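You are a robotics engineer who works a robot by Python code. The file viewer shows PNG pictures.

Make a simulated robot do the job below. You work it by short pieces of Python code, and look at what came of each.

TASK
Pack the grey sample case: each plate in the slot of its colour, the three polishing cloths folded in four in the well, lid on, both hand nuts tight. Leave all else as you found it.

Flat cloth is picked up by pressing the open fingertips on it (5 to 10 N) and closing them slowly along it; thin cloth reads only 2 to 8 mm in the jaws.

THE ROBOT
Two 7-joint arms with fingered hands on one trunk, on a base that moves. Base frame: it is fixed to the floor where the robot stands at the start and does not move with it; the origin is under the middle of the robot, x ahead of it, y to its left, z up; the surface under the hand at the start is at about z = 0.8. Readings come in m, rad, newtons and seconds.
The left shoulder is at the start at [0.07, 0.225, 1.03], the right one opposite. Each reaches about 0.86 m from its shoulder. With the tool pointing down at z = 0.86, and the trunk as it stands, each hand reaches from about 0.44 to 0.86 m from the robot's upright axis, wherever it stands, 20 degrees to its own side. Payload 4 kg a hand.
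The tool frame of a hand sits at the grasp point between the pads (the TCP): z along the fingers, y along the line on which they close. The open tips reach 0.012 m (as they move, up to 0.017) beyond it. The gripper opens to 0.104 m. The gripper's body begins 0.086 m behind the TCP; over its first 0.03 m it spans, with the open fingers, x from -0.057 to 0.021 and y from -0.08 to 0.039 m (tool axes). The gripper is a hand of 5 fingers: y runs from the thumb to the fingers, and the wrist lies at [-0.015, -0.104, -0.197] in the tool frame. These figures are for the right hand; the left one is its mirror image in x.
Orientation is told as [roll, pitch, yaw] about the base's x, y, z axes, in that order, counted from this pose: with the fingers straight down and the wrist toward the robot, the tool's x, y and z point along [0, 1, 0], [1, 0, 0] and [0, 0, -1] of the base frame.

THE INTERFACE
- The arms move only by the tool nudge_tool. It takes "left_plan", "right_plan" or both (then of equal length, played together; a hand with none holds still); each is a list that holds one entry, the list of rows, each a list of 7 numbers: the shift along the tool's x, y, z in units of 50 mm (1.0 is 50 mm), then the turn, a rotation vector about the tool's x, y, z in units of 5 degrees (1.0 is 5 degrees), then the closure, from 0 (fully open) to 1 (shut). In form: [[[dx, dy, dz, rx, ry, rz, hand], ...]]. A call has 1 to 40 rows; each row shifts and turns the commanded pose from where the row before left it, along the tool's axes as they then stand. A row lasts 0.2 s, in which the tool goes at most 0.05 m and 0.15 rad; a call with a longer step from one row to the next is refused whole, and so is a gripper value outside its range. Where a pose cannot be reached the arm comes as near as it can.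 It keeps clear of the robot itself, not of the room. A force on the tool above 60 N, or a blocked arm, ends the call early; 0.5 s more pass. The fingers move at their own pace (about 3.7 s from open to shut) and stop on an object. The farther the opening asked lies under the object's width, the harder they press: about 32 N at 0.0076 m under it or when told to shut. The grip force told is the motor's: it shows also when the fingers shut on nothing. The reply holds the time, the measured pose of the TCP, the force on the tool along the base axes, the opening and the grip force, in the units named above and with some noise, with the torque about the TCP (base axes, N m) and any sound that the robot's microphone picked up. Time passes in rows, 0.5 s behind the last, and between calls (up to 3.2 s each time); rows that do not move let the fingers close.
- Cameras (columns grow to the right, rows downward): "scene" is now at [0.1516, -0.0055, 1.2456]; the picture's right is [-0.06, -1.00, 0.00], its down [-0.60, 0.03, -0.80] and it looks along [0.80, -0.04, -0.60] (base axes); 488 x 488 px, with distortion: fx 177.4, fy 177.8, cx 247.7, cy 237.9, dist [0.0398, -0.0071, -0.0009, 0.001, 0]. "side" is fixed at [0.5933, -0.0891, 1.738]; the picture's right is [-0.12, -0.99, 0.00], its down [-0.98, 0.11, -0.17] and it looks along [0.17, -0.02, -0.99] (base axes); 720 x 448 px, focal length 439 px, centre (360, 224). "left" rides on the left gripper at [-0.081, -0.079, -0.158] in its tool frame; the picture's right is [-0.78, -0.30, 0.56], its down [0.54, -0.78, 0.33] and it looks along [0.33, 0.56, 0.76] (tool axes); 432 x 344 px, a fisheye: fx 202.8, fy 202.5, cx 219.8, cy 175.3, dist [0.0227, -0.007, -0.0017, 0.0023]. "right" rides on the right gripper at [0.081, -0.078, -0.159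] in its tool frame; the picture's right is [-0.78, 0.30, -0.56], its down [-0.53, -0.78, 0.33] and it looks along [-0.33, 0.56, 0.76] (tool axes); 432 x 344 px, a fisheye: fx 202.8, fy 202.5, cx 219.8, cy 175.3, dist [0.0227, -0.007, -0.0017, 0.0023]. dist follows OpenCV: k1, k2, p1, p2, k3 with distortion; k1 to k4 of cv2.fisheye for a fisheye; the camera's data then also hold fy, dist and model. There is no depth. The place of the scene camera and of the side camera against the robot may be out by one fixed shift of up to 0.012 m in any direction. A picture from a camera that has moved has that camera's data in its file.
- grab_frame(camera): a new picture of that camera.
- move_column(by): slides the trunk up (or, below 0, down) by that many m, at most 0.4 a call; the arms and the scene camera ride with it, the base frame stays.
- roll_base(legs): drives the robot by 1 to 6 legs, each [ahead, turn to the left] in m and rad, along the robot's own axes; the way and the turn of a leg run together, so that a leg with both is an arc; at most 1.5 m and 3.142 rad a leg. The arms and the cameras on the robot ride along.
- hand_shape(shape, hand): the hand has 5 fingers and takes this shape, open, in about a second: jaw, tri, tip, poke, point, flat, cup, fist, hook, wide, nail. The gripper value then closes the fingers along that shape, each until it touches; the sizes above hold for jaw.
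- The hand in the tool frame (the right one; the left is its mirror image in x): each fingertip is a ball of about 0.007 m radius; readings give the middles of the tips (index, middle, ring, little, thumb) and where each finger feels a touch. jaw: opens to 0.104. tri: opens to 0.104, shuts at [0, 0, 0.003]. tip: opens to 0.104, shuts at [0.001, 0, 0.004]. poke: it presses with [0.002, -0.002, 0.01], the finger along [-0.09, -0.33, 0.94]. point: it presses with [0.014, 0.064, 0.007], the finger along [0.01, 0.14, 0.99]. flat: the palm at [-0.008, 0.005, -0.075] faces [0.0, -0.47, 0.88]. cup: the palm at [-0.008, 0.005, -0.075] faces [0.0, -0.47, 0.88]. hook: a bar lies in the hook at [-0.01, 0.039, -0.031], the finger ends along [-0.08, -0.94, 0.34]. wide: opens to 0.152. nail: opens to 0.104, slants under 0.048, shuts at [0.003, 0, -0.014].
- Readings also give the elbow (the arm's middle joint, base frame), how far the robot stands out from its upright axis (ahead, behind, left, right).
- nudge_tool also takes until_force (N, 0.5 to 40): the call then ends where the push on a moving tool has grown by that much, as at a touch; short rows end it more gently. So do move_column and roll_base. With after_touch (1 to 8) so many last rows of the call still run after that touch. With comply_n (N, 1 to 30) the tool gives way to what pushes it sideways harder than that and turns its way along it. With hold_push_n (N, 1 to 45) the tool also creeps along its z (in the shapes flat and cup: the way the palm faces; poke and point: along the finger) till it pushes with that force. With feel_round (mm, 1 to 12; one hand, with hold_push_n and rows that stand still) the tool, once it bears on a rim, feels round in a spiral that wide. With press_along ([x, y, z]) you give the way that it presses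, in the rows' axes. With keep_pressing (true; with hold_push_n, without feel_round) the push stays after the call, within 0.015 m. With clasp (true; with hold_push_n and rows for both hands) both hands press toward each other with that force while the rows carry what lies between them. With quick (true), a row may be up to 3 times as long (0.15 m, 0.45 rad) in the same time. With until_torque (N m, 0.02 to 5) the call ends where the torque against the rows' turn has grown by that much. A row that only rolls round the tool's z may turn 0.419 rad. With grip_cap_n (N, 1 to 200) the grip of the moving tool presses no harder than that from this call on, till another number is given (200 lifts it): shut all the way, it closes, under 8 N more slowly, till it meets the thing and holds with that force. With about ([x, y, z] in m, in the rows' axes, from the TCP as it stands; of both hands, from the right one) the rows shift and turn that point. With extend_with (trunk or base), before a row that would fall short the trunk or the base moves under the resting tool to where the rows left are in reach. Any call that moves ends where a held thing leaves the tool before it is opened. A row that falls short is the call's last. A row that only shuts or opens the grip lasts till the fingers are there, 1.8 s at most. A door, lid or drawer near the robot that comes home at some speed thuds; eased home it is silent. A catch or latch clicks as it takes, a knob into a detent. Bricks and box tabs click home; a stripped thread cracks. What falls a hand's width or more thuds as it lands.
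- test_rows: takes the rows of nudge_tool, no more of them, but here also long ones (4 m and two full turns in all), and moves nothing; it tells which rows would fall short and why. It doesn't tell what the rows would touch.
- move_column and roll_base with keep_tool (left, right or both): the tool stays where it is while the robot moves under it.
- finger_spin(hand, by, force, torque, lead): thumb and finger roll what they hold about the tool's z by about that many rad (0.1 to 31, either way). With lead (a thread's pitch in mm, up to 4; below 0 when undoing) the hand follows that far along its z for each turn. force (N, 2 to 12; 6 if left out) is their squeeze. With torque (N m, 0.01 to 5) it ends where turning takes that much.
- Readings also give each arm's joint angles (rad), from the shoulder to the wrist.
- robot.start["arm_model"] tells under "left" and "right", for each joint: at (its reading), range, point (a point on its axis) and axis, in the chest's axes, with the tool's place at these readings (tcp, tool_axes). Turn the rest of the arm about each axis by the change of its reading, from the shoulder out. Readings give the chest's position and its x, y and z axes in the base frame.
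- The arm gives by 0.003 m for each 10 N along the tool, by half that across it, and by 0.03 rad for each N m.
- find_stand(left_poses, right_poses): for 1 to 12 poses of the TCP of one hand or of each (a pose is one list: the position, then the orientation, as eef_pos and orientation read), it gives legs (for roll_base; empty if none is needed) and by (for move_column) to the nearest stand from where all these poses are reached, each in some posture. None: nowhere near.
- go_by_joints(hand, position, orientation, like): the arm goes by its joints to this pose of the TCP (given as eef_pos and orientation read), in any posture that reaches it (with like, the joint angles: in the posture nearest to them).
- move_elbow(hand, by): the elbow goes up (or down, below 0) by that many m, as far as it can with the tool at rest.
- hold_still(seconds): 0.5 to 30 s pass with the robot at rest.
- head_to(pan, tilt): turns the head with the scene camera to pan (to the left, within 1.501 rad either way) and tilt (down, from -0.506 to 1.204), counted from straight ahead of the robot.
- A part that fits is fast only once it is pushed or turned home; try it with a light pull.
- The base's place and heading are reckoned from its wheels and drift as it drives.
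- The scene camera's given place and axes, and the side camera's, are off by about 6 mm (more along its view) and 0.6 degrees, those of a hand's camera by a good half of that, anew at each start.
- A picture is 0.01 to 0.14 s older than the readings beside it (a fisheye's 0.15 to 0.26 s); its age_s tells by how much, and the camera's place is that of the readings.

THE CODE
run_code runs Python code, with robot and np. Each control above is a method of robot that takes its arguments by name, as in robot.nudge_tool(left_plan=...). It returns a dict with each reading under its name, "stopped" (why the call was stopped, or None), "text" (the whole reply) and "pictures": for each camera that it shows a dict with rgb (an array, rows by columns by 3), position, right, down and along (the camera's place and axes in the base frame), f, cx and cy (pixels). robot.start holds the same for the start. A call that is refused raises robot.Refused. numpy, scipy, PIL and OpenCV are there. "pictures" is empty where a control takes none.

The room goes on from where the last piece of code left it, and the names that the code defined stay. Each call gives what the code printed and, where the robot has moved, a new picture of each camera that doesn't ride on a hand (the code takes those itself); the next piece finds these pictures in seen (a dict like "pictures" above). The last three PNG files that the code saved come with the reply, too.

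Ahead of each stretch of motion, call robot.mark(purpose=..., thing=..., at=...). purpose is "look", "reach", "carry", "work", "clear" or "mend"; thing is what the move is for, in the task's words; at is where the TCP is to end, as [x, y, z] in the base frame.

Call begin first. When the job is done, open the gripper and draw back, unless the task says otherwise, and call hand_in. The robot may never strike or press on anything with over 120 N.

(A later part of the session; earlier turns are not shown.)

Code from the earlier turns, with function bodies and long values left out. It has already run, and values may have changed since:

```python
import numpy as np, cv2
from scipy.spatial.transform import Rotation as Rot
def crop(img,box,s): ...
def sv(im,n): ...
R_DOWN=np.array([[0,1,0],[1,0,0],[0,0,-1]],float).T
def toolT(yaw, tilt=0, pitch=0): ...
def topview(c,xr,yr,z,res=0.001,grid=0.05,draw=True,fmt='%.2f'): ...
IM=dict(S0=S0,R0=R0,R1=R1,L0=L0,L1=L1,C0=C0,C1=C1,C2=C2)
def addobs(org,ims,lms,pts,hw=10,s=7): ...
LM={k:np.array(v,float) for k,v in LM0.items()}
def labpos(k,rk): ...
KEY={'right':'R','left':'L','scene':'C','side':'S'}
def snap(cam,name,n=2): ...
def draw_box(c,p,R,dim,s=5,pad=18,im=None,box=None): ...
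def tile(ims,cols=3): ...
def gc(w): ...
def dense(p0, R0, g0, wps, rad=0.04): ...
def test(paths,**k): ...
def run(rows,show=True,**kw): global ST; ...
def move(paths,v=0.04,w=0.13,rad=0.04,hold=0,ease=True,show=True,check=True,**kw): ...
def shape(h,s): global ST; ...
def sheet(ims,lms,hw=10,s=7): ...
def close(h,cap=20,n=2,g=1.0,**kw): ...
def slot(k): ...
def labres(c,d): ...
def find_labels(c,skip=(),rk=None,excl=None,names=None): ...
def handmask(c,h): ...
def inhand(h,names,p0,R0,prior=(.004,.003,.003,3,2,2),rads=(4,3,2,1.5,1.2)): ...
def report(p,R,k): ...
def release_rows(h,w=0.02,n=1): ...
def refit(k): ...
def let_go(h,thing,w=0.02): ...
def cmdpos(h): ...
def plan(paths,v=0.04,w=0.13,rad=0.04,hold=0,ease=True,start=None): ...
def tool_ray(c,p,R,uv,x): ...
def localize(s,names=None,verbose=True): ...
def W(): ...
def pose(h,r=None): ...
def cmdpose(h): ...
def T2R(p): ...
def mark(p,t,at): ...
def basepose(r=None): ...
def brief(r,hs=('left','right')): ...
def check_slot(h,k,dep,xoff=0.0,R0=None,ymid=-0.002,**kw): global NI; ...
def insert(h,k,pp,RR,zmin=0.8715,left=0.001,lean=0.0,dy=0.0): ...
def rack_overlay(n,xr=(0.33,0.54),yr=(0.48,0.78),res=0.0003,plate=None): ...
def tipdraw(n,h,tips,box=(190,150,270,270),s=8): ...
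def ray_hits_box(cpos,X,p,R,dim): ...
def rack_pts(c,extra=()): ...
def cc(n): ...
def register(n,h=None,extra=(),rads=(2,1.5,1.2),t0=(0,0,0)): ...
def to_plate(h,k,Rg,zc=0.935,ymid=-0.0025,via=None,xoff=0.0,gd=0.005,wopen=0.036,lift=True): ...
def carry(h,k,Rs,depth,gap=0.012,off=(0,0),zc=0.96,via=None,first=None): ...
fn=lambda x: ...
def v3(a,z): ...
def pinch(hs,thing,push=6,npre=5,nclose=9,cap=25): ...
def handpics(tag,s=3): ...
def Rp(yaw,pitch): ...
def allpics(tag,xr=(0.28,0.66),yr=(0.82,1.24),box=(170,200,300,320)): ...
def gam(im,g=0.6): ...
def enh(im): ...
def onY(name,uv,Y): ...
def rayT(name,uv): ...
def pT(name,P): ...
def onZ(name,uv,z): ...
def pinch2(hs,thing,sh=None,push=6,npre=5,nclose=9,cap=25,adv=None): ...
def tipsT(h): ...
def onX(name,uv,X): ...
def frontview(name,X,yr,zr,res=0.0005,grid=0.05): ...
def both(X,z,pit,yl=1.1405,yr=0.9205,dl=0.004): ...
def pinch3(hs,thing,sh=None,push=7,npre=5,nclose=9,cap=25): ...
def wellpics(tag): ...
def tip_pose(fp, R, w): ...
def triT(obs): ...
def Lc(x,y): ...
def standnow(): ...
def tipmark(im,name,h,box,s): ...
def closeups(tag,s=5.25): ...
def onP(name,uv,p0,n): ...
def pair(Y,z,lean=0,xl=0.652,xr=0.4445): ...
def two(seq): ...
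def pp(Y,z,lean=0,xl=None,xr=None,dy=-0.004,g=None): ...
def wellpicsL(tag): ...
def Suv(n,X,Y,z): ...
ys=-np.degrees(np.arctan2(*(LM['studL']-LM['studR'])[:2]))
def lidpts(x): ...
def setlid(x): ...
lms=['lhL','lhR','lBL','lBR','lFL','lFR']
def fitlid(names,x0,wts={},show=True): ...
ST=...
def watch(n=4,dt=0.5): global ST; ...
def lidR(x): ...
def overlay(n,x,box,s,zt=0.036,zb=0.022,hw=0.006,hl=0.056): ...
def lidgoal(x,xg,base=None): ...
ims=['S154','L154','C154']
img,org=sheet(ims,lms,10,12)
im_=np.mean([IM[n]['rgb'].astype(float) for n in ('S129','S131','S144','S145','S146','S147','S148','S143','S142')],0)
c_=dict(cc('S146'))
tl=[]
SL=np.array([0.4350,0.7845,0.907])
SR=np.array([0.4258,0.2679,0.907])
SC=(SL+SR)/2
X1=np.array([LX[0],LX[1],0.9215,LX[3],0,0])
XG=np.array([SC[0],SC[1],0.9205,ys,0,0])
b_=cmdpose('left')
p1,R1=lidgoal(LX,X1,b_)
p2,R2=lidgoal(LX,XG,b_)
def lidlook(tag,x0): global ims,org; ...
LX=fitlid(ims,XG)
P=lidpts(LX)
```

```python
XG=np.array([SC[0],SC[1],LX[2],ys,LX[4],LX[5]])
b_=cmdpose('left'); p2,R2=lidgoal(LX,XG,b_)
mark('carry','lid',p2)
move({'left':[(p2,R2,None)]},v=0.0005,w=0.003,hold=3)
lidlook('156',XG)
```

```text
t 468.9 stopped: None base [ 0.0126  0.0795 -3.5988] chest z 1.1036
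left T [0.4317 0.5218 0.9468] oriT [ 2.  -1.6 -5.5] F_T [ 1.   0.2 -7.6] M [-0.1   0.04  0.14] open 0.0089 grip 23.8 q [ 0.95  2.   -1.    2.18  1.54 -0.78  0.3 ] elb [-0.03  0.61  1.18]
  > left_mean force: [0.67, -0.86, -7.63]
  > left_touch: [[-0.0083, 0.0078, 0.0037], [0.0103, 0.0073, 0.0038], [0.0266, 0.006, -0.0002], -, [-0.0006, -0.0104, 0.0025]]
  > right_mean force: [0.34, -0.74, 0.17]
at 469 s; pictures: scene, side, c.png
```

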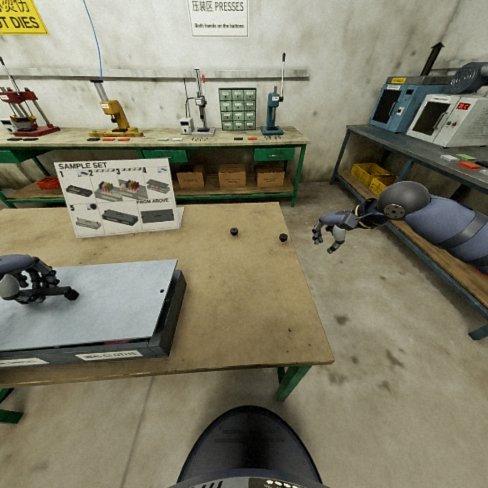

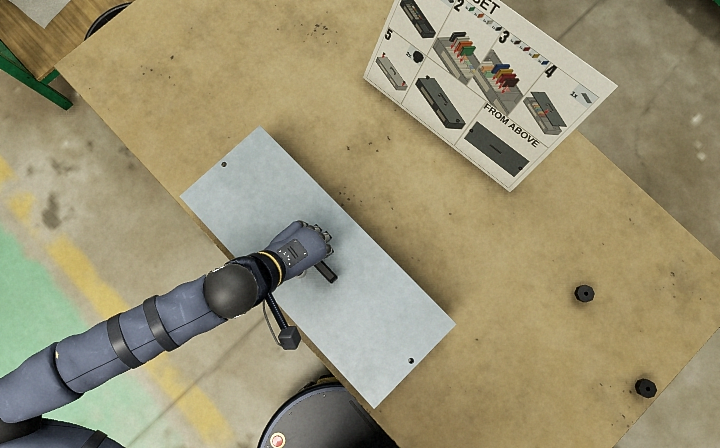

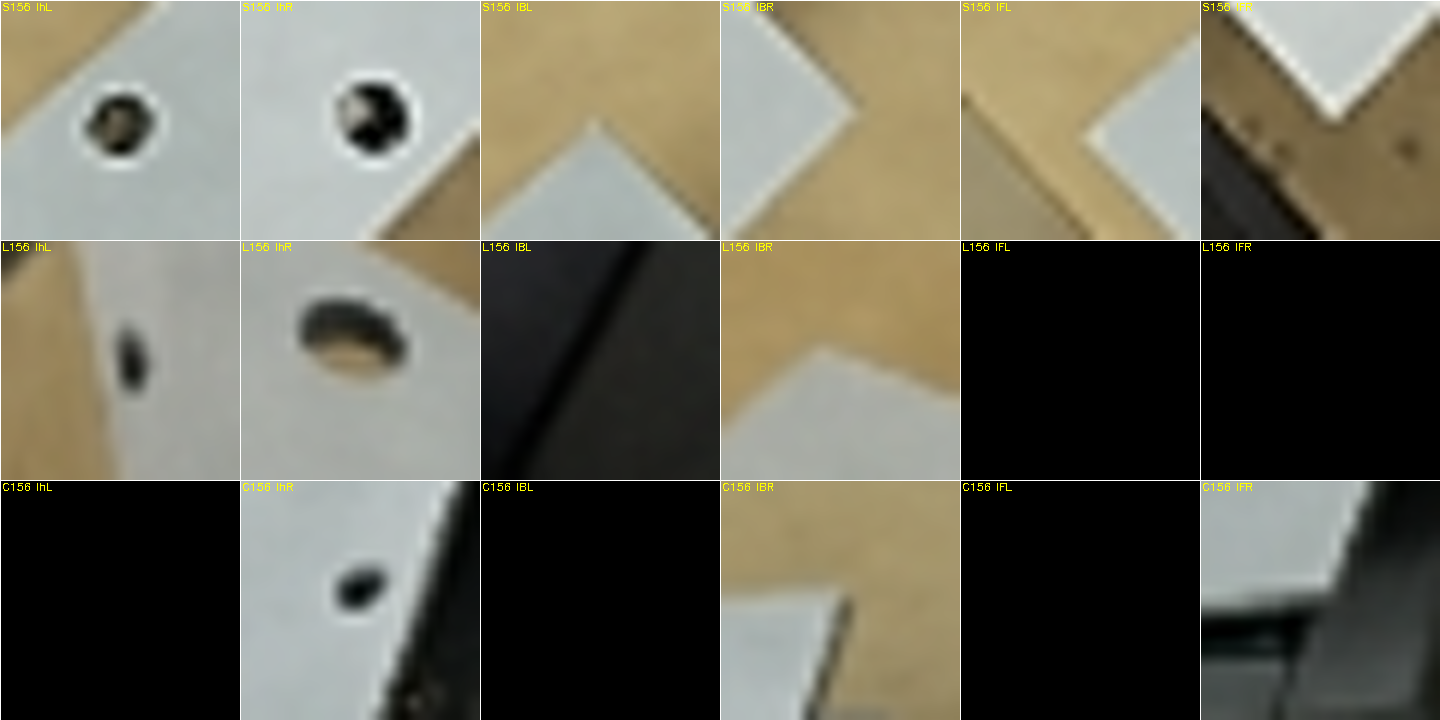

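```python
addobs(org,ims,lms,[(120,124),(373,118),(595,119),(859,113),(1082,138),(1335,125),(134,360),(352,339),(821,345),(361,588),(846,589),(1332,590)],10,12)
LX=fitlid(ims,XG)
P=lidpts(LX); print('L err mm',((P['hL']-SL)*1000).round(1),'R err',((P['hR']-SR)*1000).round(1))
print(cmdpose('left')[0],pose('left')[0],Rot.from_matrix(cmdpose('left')[1]@R_DOWN.T).as_euler('xyz',degrees=True))
```

```text
lid centre [0.4306 0.5256 0.9203] yaw,about y,about x [-0.71  0.1  -1.54] rms 0.23
{'hL': [0.4338, 0.7837, 0.9134], 'hR': [0.4274, 0.2675, 0.9273], 'BL': [0.5383, 0.7945, 0.9129], 'BR': [0.5316, 0.2541, 0.9274], 'FL': [0.3297, 0.7971, 0.9133], 'FR': [0.323, 0.2567, 0.9278]}
S156 {'lhL': [-0.1, -0.1], 'lhR': [0.0, -0.2], 'lBL': [0.1, -0.5], 'lBR': [0.3, -0.1], 'lFL': [-0.4, 0.3], 'lFR': [-0.0, 0.5]}
L156 {'lhL': [0.4, -0.3], 'lhR': [0.0, 0.1], 'lBR': [-0.1, 0.1]}
C156 {'lhR': [-0.1, 0.0], 'lBR': [0.1, -0.1], 'lFR': [-0.0, 0.1]}
L err mm [-1.2 -0.8  6.4] R err [ 1.6 -0.4 20.3]
[0.4322 0.5218 0.9473] [0.4317 0.5218 0.9468] [ 2.2473 -1.6734 -5.8267]
at 469 s; pictures: scene, side
```

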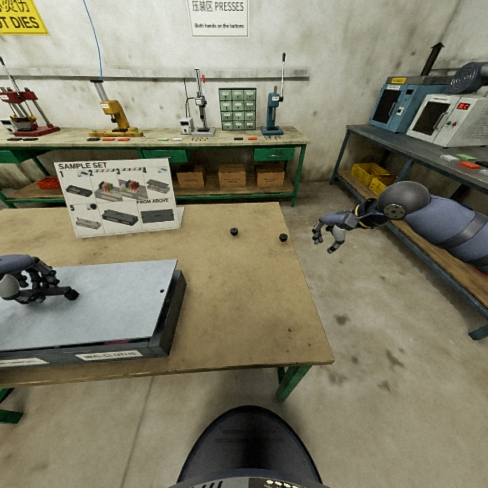

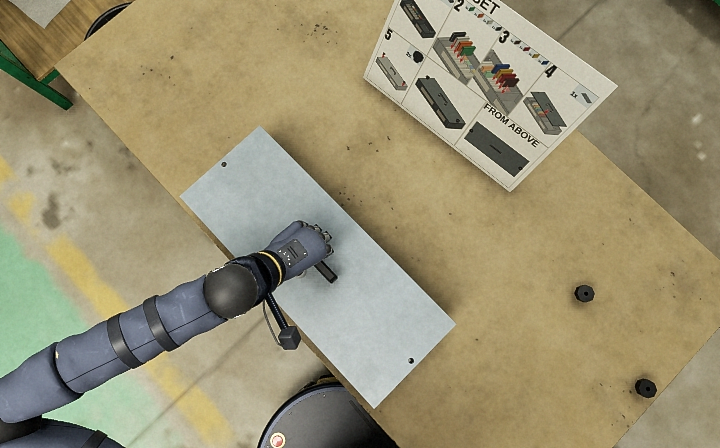

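```python
XG=np.array([SC[0],SC[1]+0.0002,LX[2],ys-0.03,LX[4],LX[5]])
b_=cmdpose('left'); p2,R2=lidgoal(LX,XG,b_)
mark('carry','lid',p2+[0,0,-0.005])
move({'left':[(p2,R2,None),(p2+[0,0,-0.005],R2,None)]},v=0.001,w=0.002,rad=0.0002,hold=2)
XG[2]-=0.005; lidlook('157',XG)
```

```text
t 471.4 stopped: None base [ 0.0126  0.0795 -3.5988] chest z 1.1036
left T [0.432  0.5231 0.9424] oriT [ 2.4 -1.6 -6.1] F_T [ 0.6 -1.  -8.1] M [ 0.03 -0.09  0.28] open 0.0089 grip 24.4 q [ 0.94  2.   -1.01  2.18  1.53 -0.77  0.3 ] elb [-0.02  0.61  1.18]
  > left_mean force: [-0.46, -1.14, -8.19]
  > left_touch: [[-0.007, 0.0089, 0.0045], [0.0097, 0.0067, 0.0045], [0.0262, 0.0052, -0.0008], -, [-0.0014, -0.0101, 0.0033]]
  > right_mean force: [0.38, -0.76, 0.17]
at 471 s; pictures: scene, side, c.png
```

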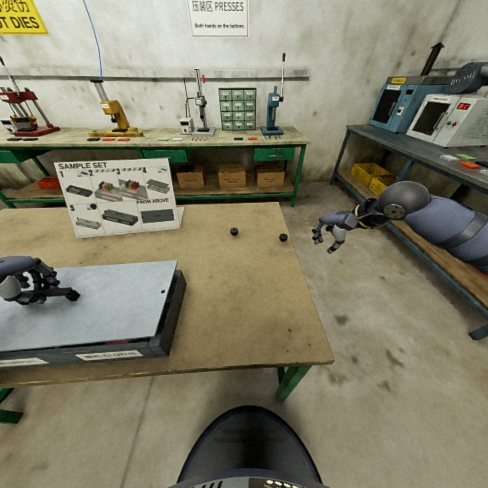

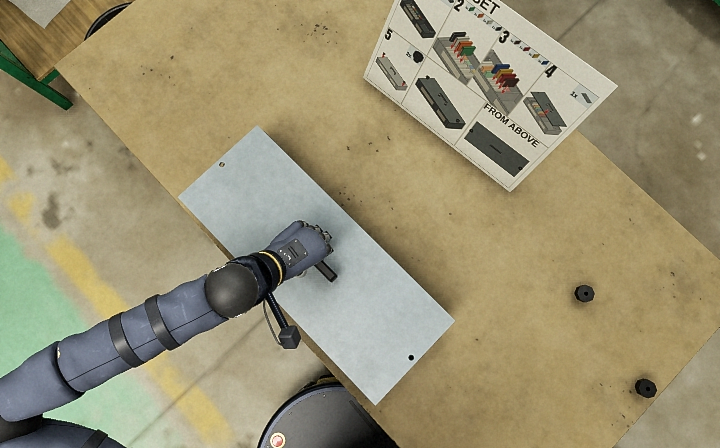

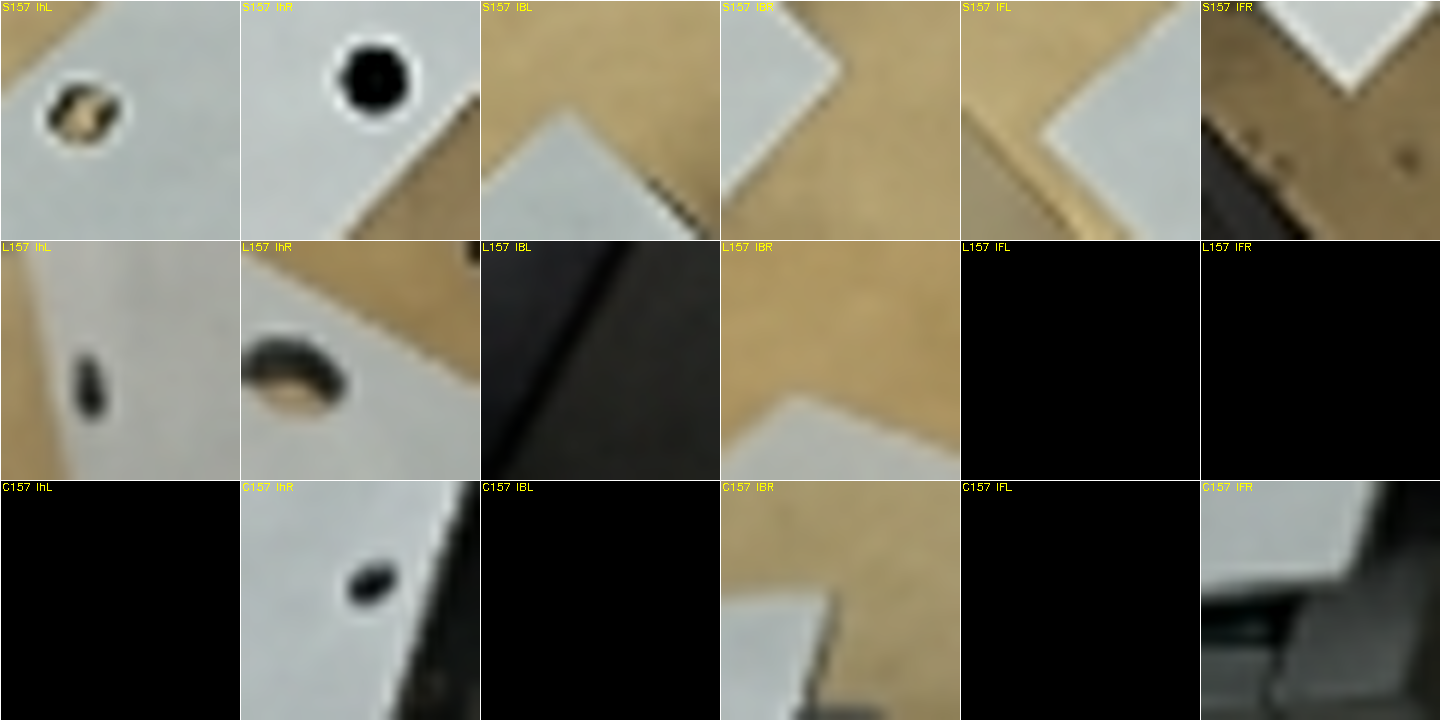

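```python
addobs(org,ims,lms,[(83,114),(375,79),(567,106),(847,67),(1038,135),(1351,98),(92,386),(291,378),(796,393),(371,584),(837,589),(1349,576)],10,12)
LX=fitlid(ims,XG)
P=lidpts(LX); print('L err mm',((P['hL']-SL)*1000).round(1),'R err',((P['hR']-SR)*1000).round(1))
print(np.round(ST['left_fingertips'],4).tolist())
sv(np.hstack([gam(crop(cc(n)['rgb'],(180,150,300,270),7),0.55) for n in ('L156','L157')]),'a.png')
```

```text
lid centre [0.4312 0.5277 0.9156] yaw,about y,about x [ 0.11  0.12 -0.3 ] rms 0.28
{'hL': [0.4307, 0.7859, 0.9143], 'hR': [0.4317, 0.2695, 0.917], 'BL': [0.535, 0.7982, 0.914], 'BR': [0.5361, 0.2576, 0.9169], 'FL': [0.3264, 0.7978, 0.9144], 'FR': [0.3275, 0.2572, 0.9173]}
S157 {'lhL': [-0.1, -0.1], 'lhR': [-0.1, -0.1], 'lBL': [0.4, -0.2], 'lBR': [0.3, -0.5], 'lFL': [-0.3, 0.3], 'lFR': [-0.1, 0.8]}
L157 {'lhL': [0.1, -0.2], 'lhR': [-0.2, 0.2], 'lBR': [-0.1, 0.1]}
C157 {'lhR': [-0.3, -0.0], 'lBR': [0.3, -0.4], 'lFR': [0.1, 0.4]}
L err mm [-4.3  1.4  7.3] R err [ 5.9  1.6 10. ]
[[-0.0066, 0.013, 0.0039], [0.01, 0.0115, 0.0046], [0.026, 0.0103, -0.0003], [0.0417, 0.0081, -0.0127], [-0.0016, -0.0148, 0.0031]]
at 471 s; pictures: a.png
```

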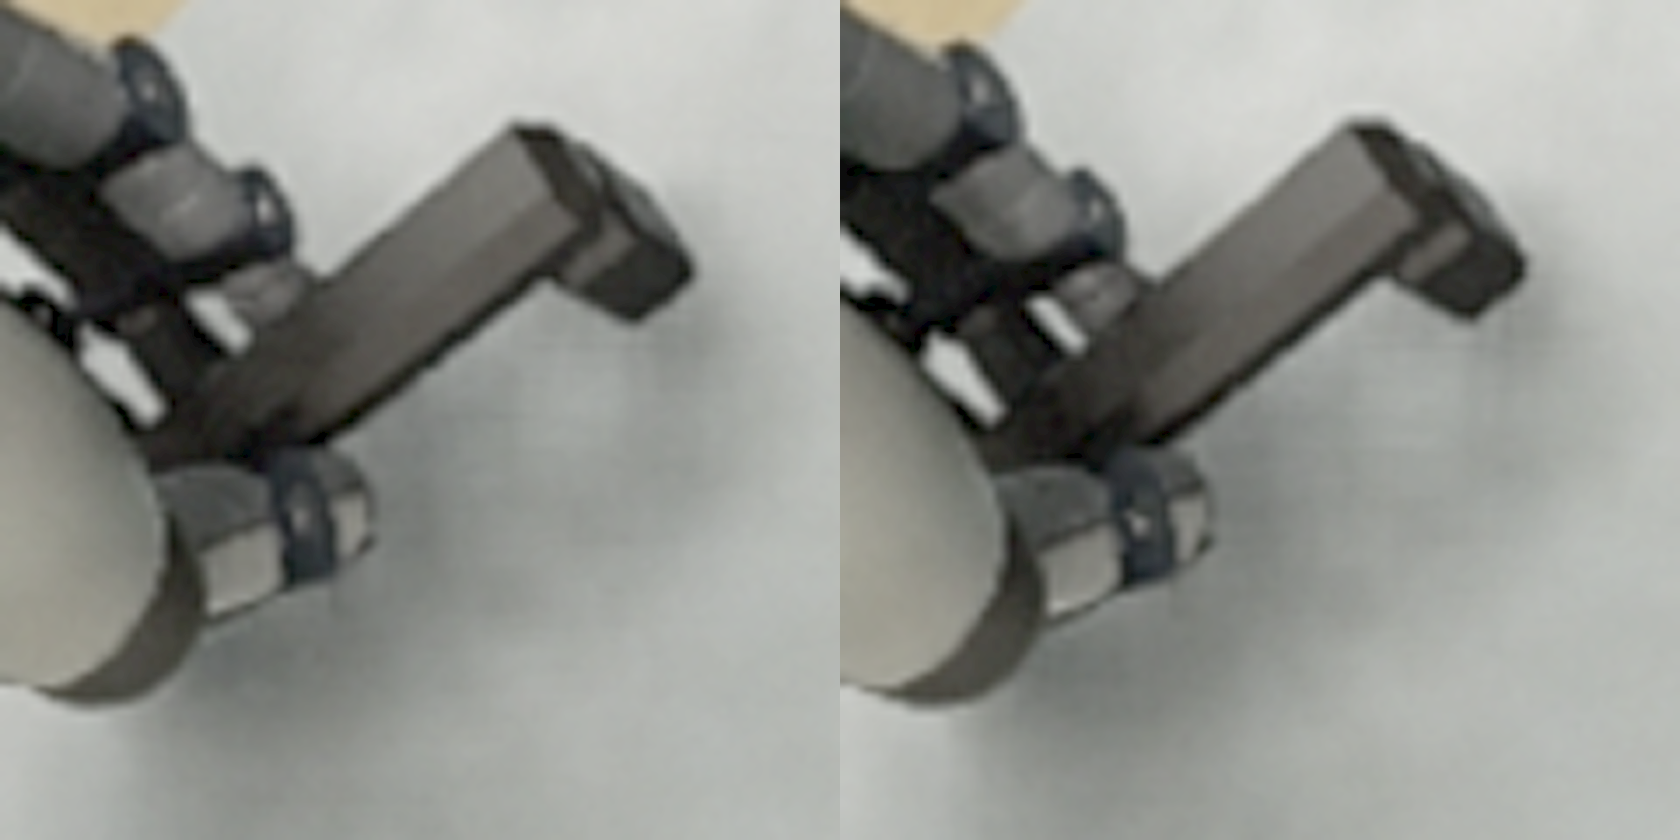

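```python
XG=np.array([SC[0],SC[1],LX[2],ys-0.05,LX[4],LX[5]]); X1=XG.copy(); X1[3]=LX[3]-0.3
b_=cmdpose('left'); p1,R1=lidgoal(LX,X1,b_); p2,R2=lidgoal(LX,XG,b_)
mark('carry','lid',p2)
move({'left':[(p1,R1,None),(p2,R2,None)]},v=0.0006,w=0.002,rad=0.0002,hold=3)
lidlook('158',XG)
```

```text
t 474.7 stopped: None base [ 0.0126  0.0795 -3.5988] chest z 1.1036
left T [0.4307 0.5221 0.9417] oriT [ 2.2 -1.5 -7.1] F_T [ 1.2 -1.3 -8.3] M [0.16 0.05 0.17] open 0.0089 grip 24.7 q [ 0.95  2.   -1.02  2.18  1.56 -0.76  0.26] elb [-0.03  0.61  1.18]
  > left_mean force: [-0.31, -1.79, -8.31]
  > left_touch: [[-0.0066, 0.0097, 0.0038], [0.0108, 0.0073, 0.0037], [0.0257, 0.0049, -0.0002], -, [-0.0009, -0.0099, 0.0029]]
  > right_mean force: [0.39, -0.75, 0.17]
at 475 s; pictures: scene, side, c.png
```

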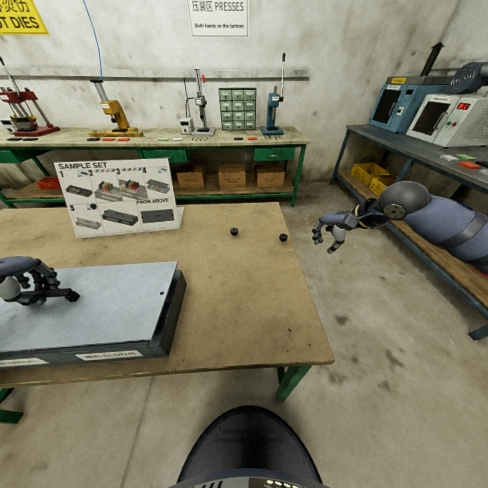

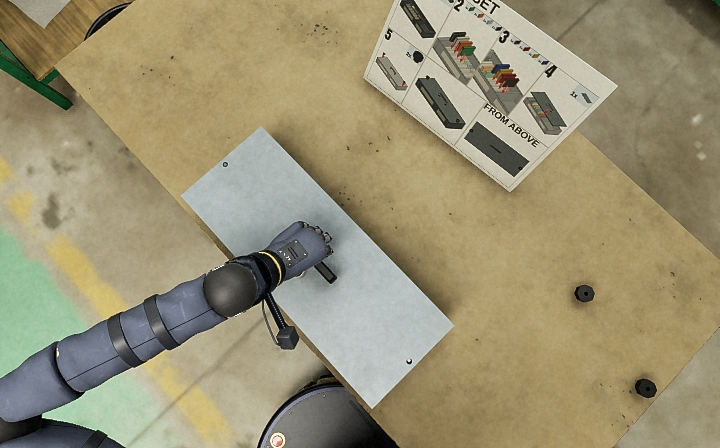

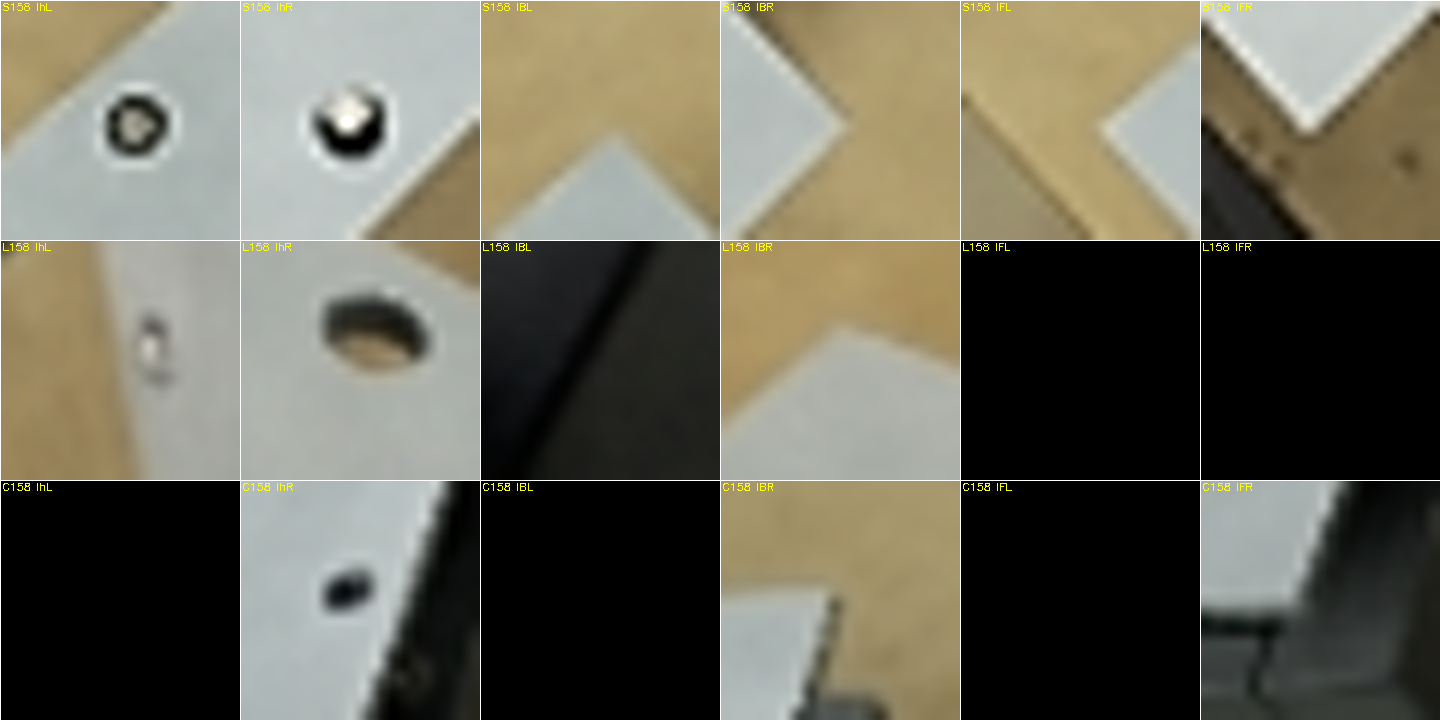

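```python
addobs(org,ims,lms,[(136,126),(350,122),(615,129),(850,125),(1096,128),(1309,138),(155,350),(375,333),(841,324),(347,591),(835,589),(1298,607)],10,12)
LX=fitlid(ims,XG)
P=lidpts(LX); print('L err mm',((P['hL']-SL)*1000).round(1),'R err',((P['hR']-SR)*1000).round(1))
```

```text
lid centre [0.4298 0.5263 0.9151] yaw,about y,about x [-1.31  0.26 -1.57] rms 0.3
{'hL': [0.4356, 0.7844, 0.9081], 'hR': [0.4239, 0.2683, 0.9222], 'BL': [0.5402, 0.7941, 0.9073], 'BR': [0.5279, 0.2538, 0.9221], 'FL': [0.3316, 0.7988, 0.9082], 'FR': [0.3194, 0.2586, 0.923]}
S158 {'lhL': [-0.0, 0.1], 'lhR': [0.1, -0.5], 'lBL': [0.3, -0.2], 'lBR': [0.5, -0.5], 'lFL': [-0.5, 0.2], 'lFR': [0.1, 0.5]}
L158 {'lhL': [0.1, -0.3], 'lhR': [0.2, -0.0], 'lBR': [-0.0, 0.1]}
C158 {'lhR': [-0.1, -0.1], 'lBR': [-0.1, -0.2], 'lFR': [-0.1, 0.7]}
L err mm [ 0.6 -0.1  1.1] R err [-1.9  0.4 15.2]
at 475 s; pictures: none, as the robot has not moved
```

```python
pc,Rc=cmdpose('left'); p1=pc+[0.0009,0,-0.001]
mark('carry','lid',p1+[0,0,-0.027])
move({'left':[(p1,Rc,None),(p1+[0,0,-0.028],Rc,None)]},v=0.002,rad=0.0002,until_force=6)
XG=np.array([SC[0],SC[1],0.888,ys,0,0]); lidlook('159',XG)
```

```text
t 478.6 stopped: None base [ 0.0126  0.0795 -3.5988] chest z 1.1037
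left T [0.4314 0.5221 0.9143] oriT [ 2.4 -1.6 -7.4] F_T [ 0.8  2.  -4.7] M [ 0.14 -0.18  0.46] open 0.0089 grip 23.9 q [ 0.92  1.98 -1.09  2.18  1.47 -0.68  0.3 ] elb [-0.02  0.61  1.18]
  > left_touch: [[-0.0117, 0.0079, 0.0045], [0.0098, 0.0068, 0.0027], [0.0262, 0.0037, 0.0007], -, [-0.0026, -0.0111, 0.0028]]
at 479 s; pictures: scene, side, c.png
```

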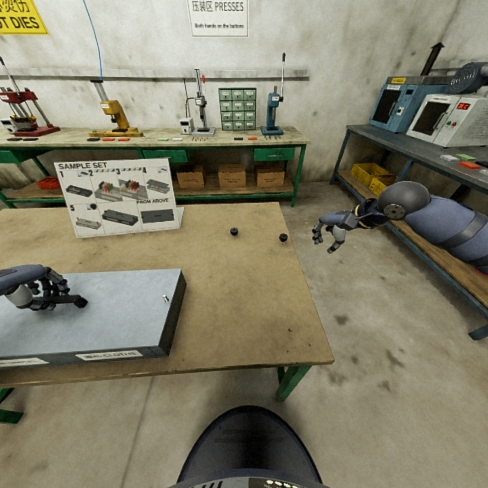

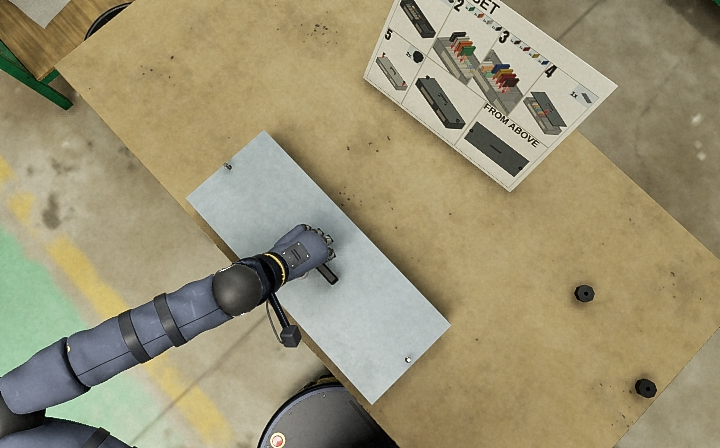

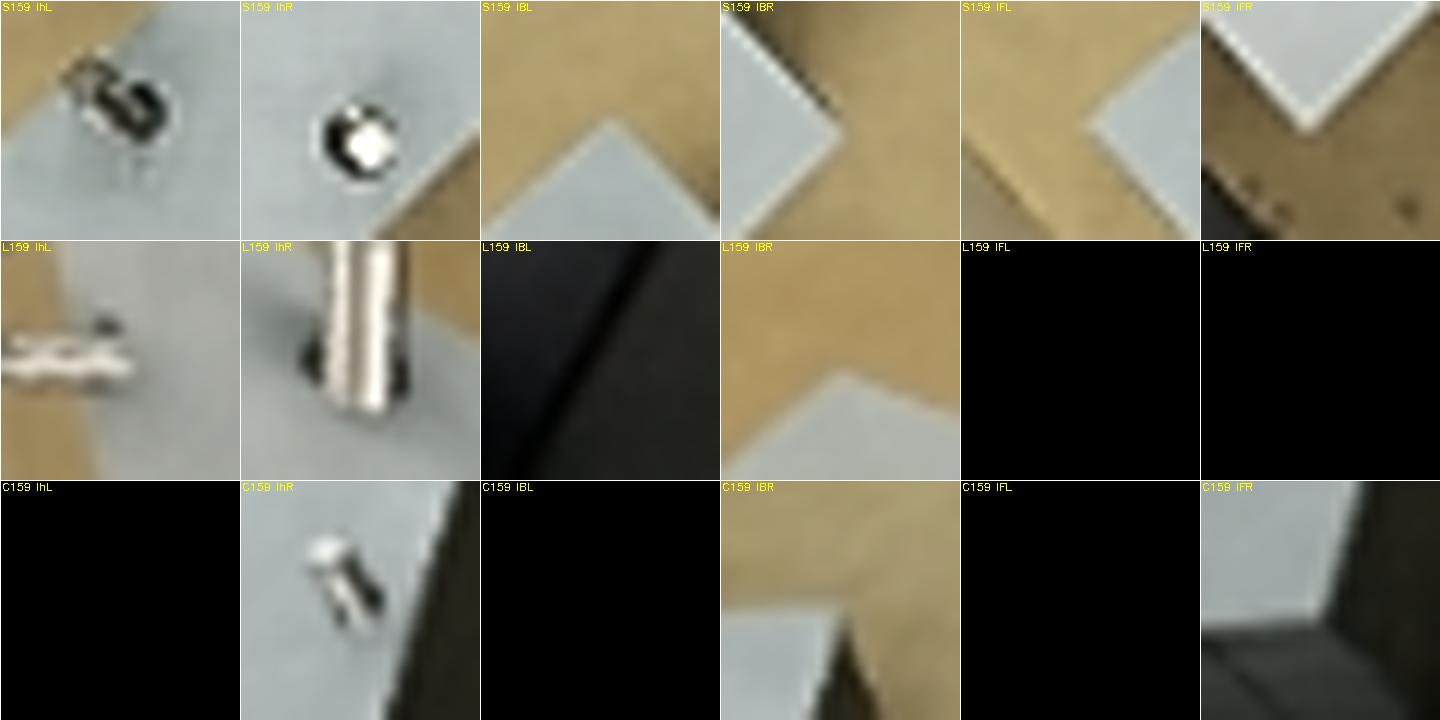

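```python
pc,Rc=cmdpose('left')
mark('clear','lid',(0.50,0.46,0.985))
move({'left':[(pc+[0,0,-0.0015],Rc,None)]},v=0.002)
run({'left':[[0,0,0,0,0,0,gc(0.045)]]})
move({'left':[(pc+[0.003,0,0.045],Rc,None),((0.52,0.44,0.985),toolT(-10),None)]},v=0.03)
mark('reach','hand nut',(0.777,0.09,0.89))
shape('left','tip')
XG=np.array([SC[0],SC[1],0.888,ys,0,0]); lidlook('160',XG)
snap('right','R160',4)
sv(np.vstack([np.hstack([gam(topview(cc(n),(LM[k][0]-0.03,LM[k][0]+0.03),(LM[k][1]-0.03,LM[k][1]+0.03),0.8297,0.06/400,0.01),0.5) for n in ('S160','L131','L140','R160')]) for k in ('nut1','nut2')]),'a.png')
```

```text
t 479.3 stopped: None base [ 0.0126  0.0795 -3.5988] chest z 1.1037
left T [0.4311 0.5213 0.9137] oriT [ 2.3 -1.6 -7.6] F_T [-0.4 -1.1 -1.1] M [ 0.13 -0.15  0.38] open 0.0096 grip 27.8 q [ 0.92  1.98 -1.09  2.18  1.48 -0.68  0.29] elb [-0.02  0.61  1.18]
  > left_touch: [[-0.0061, 0.0096, 0.0037], [0.0082, 0.0072, 0.0026], [0.0261, 0.0048, 0.0002], -, [0.0003, -0.0095, 0.0027]]
t 482.2 stopped: None base [ 0.0126  0.0795 -3.5988] chest z 1.1037
left T [0.4318 0.5215 0.9136] oriT [ 2.3 -1.5 -7.6] F_T [-0.5 -1.3  1.1] M [ 0.22 -0.12  0.29] open 0.043 grip 0.0 q [ 0.92  1.98 -1.09  2.18  1.48 -0.68  0.29] elb [-0.02  0.61  1.18]
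  > left_mean force: [-1.61, -0.7, 0.29]
  > right_mean force: [0.41, 0.02, -0.13]
t 484.0 stopped: None base [ 0.0126  0.0796 -3.5988] chest z 1.1037
left T [0.5204 0.4396 0.9857] oriT [  0.2   0.  -10. ] F_T [ 0.7  1.6 -0.9] M [-0.26  0.12 -0.02] open 0.0432 grip 0.1 q [ 0.95  1.46 -0.65  2.02  1.38 -1.29  0.43] elb [0.12 0.62 1.09]
left tip [[-0.0001, 0.0535, 0.0043], [0.0088, -0.0049, -0.0448], [0.025, -0.0076, -0.0531], [0.0375, -0.0088, -0.0571], [0.0002, -0.0598, 0.0018]] 0.0933
at 486 s; pictures: scene, side, c.png, a.png
```

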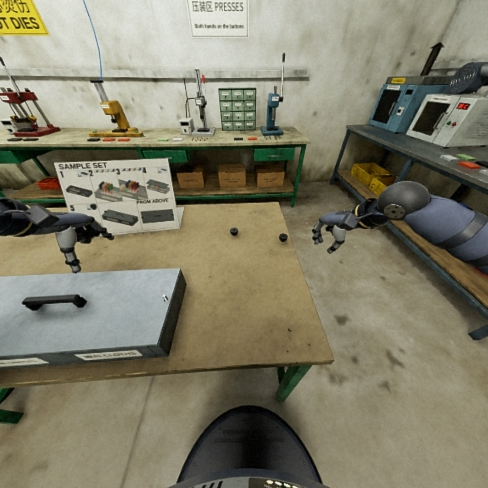

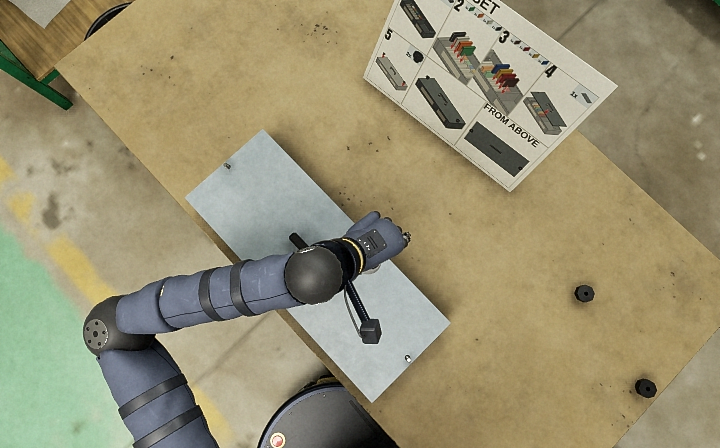

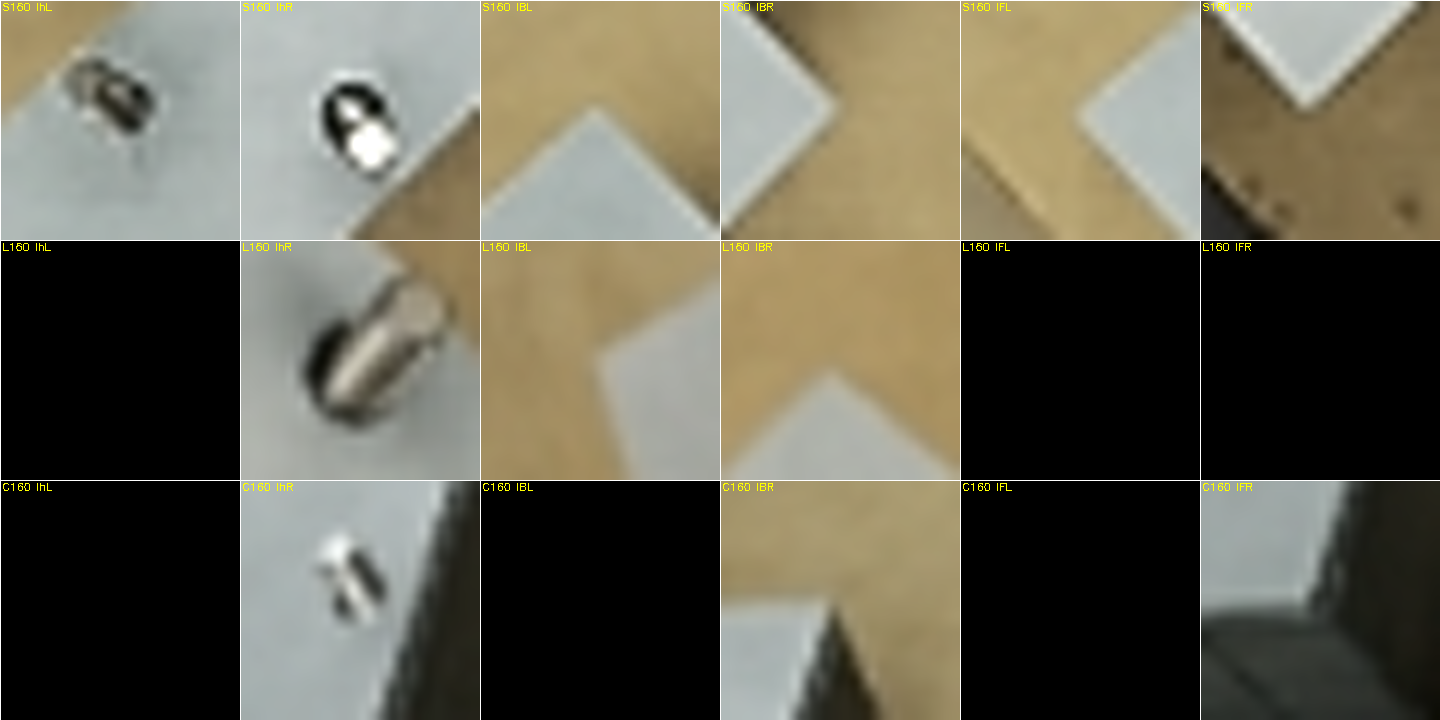

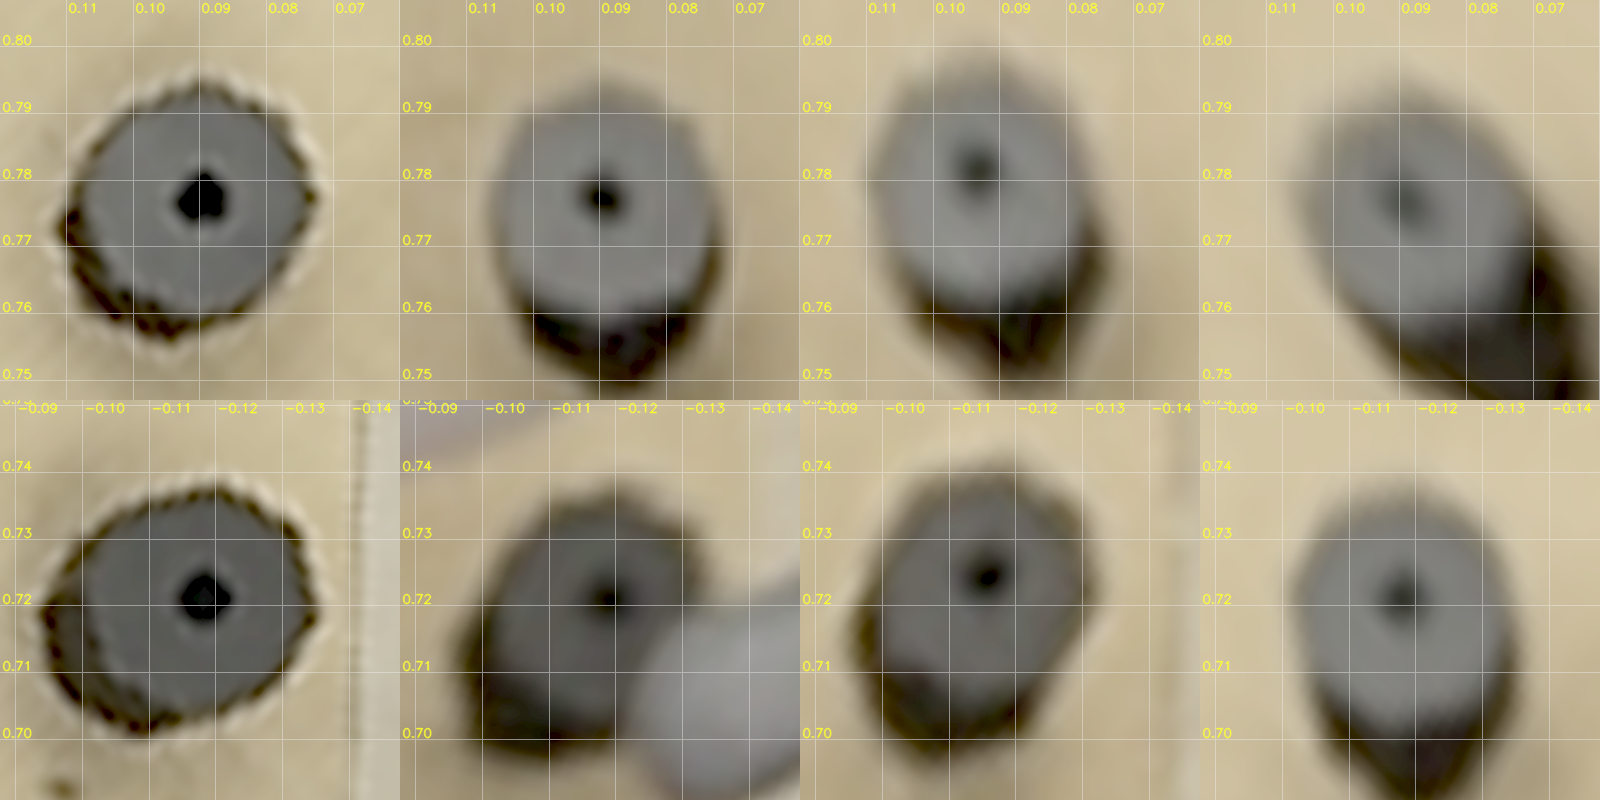

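```python
addobs(org,ims,lms,[(595,106),(839,105),(1074,116),(1306,112),(597,358),(830,368),(833,598),(1306,604)],10,12)
LX=fitlid(ims,XG,show=False)
N1=np.array([0.7768,0.0896,0.8297]); N2=np.array([0.7209,-0.1183,0.8297])
mark('reach','hand nut',(N1[0],N1[1],0.828))
move({'left':[((0.70,0.20,0.95),toolT(-20),gc(0.06)),((N1[0]-0.002,N1[1]+0.003,0.895),toolT(-21.5),gc(0.055)),((N1[0],N1[1],0.865),toolT(-21.5),gc(0.055))]},v=0.04)
a=snap('left','L161',6); b=snap('right','R161',4)
sv(np.hstack([gam(crop(a['rgb'],(190,170,290,270),8),0.5),gam(topview(a,(N1[0]-0.03,N1[0]+0.03),(N1[1]-0.03,N1[1]+0.03),0.8297,0.06/800,0.005),0.5)]),'a.png')
print(tipsT('left')[[0,1,4]].tolist())
```

```text
lid centre [0.431  0.5278 0.8879] yaw,about y,about x [-1.08 -0.29 -0.01] rms 0.29
{'hL': [0.4359, 0.7859, 0.8878], 'hR': [0.4261, 0.2696, 0.8879], 'BL': [0.5404, 0.796, 0.8883], 'BR': [0.5302, 0.2555, 0.8885], 'FL': [0.3319, 0.8, 0.8873], 'FR': [0.3216, 0.2595, 0.8874]}
t 488.9 stopped: None base [ 0.0126  0.0796 -3.5988] chest z 1.1045
left T [0.776  0.0894 0.8631] oriT [  0.1   0.  -21.5] F_T [-0.7  1.3 -0.6] M [-0.18 -0.19  0.12] open 0.0544 grip 0.0 q [ 1.3   0.1  -0.99  0.75  0.83 -1.09  0.23] elb [0.37 0.3  1.03]
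[[0.808, 0.0776, 0.8596], [0.7758, 0.0995, 0.9093], [0.7429, 0.1028, 0.8603]]
at 489 s; pictures: scene, side, a.png
```

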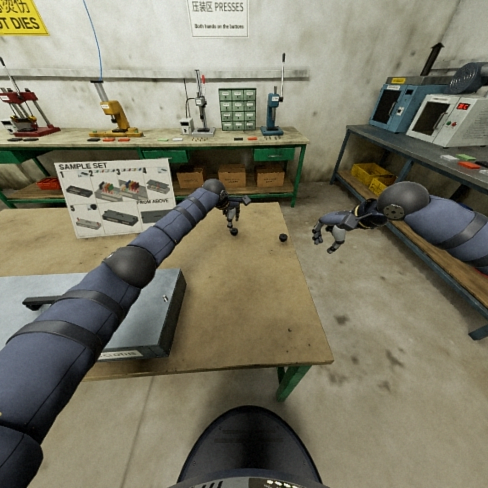

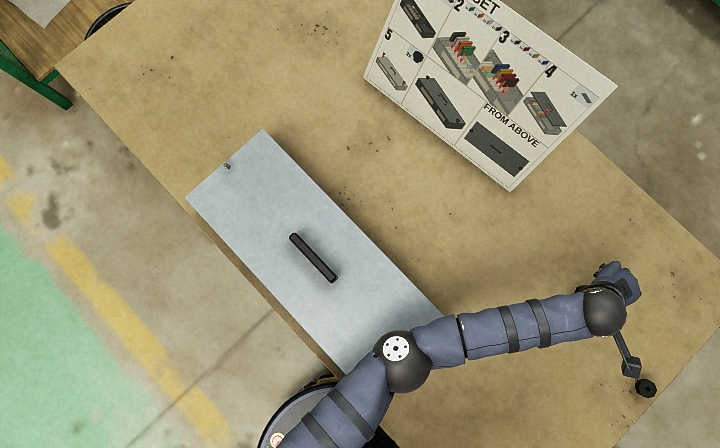

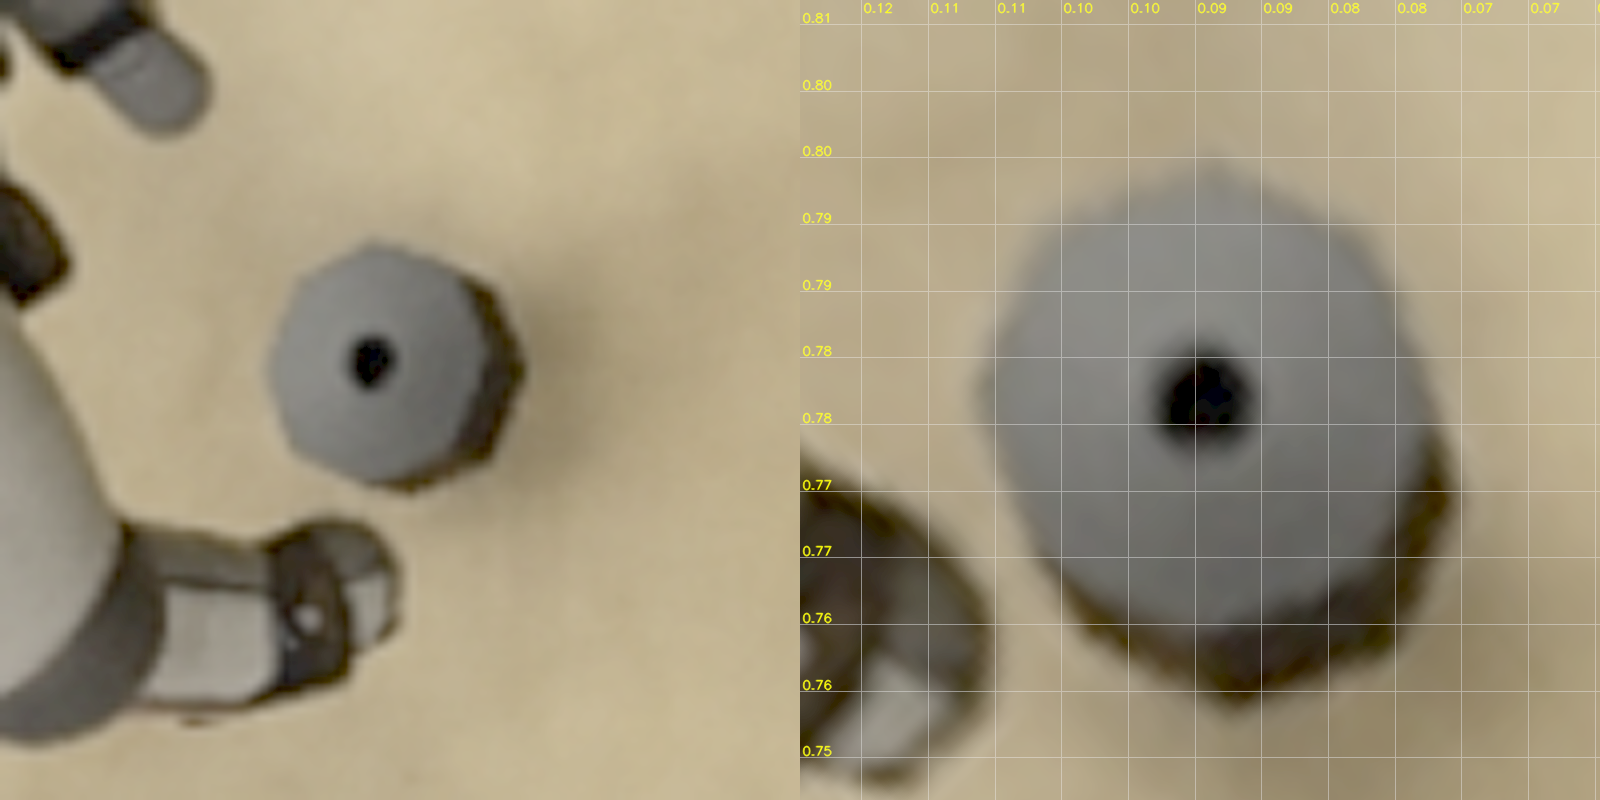

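```python
mark('reach','hand nut',(0.7770,0.0895,0.828))
move({'left':[((0.7770,0.0895,0.828),toolT(-24),gc(0.044))]},v=0.012)
close('left',14)
print(np.round(ST['left_fingertips'],4).tolist())
a=snap('left','L162',6)
sv(np.hstack([gam(crop(a['rgb'],(180,160,280,260),8),0.5),gam(topview(a,(N1[0]-0.03,N1[0]+0.03),(N1[1]-0.03,N1[1]+0.03),0.8297,0.06/800,0.005),0.5)]),'a.png')
```

```text
t 490.2 stopped: None base [ 0.0126  0.0795 -3.5988] chest z 1.1045
left T [0.7768 0.0897 0.8282] oriT [  0.2   0.1 -24. ] F_T [-0.2  0.9 -0.8] M [-0.26 -0.23  0.2 ] open 0.0439 grip 0.1 q [ 1.25  0.08 -0.98  0.69  0.85 -1.01  0.14] elb [0.37 0.29 1.01]
t 491.9 stopped: None base [ 0.0126  0.0795 -3.5988] chest z 1.1045
left T [0.777  0.0898 0.8281] oriT [  0.2   0.1 -23.9] F_T [-0.2  0.8 -0.8] M [-0.23 -0.24  0.21] open 0.0295 grip 14.3 q [ 1.25  0.08 -0.98  0.69  0.85 -1.01  0.15] elb [0.37 0.29 1.01]
  > left_mean force: [0.47, 0.81, -0.75]
  > left_touch: [[0.0001, 0.0176, 0.0035], -, -, -, [0.0001, -0.0161, 0.0022]]
  > right_mean force: [1.03, 0.25, 0.44]
[[-0.0002, 0.0204, 0.0038], [0.0081, -0.003, -0.0543], [0.0251, -0.0073, -0.063], [0.0354, -0.0083, -0.0683], [-0.0001, -0.0206, 0.0028]]
at 492 s; pictures: scene, side, a.png
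```

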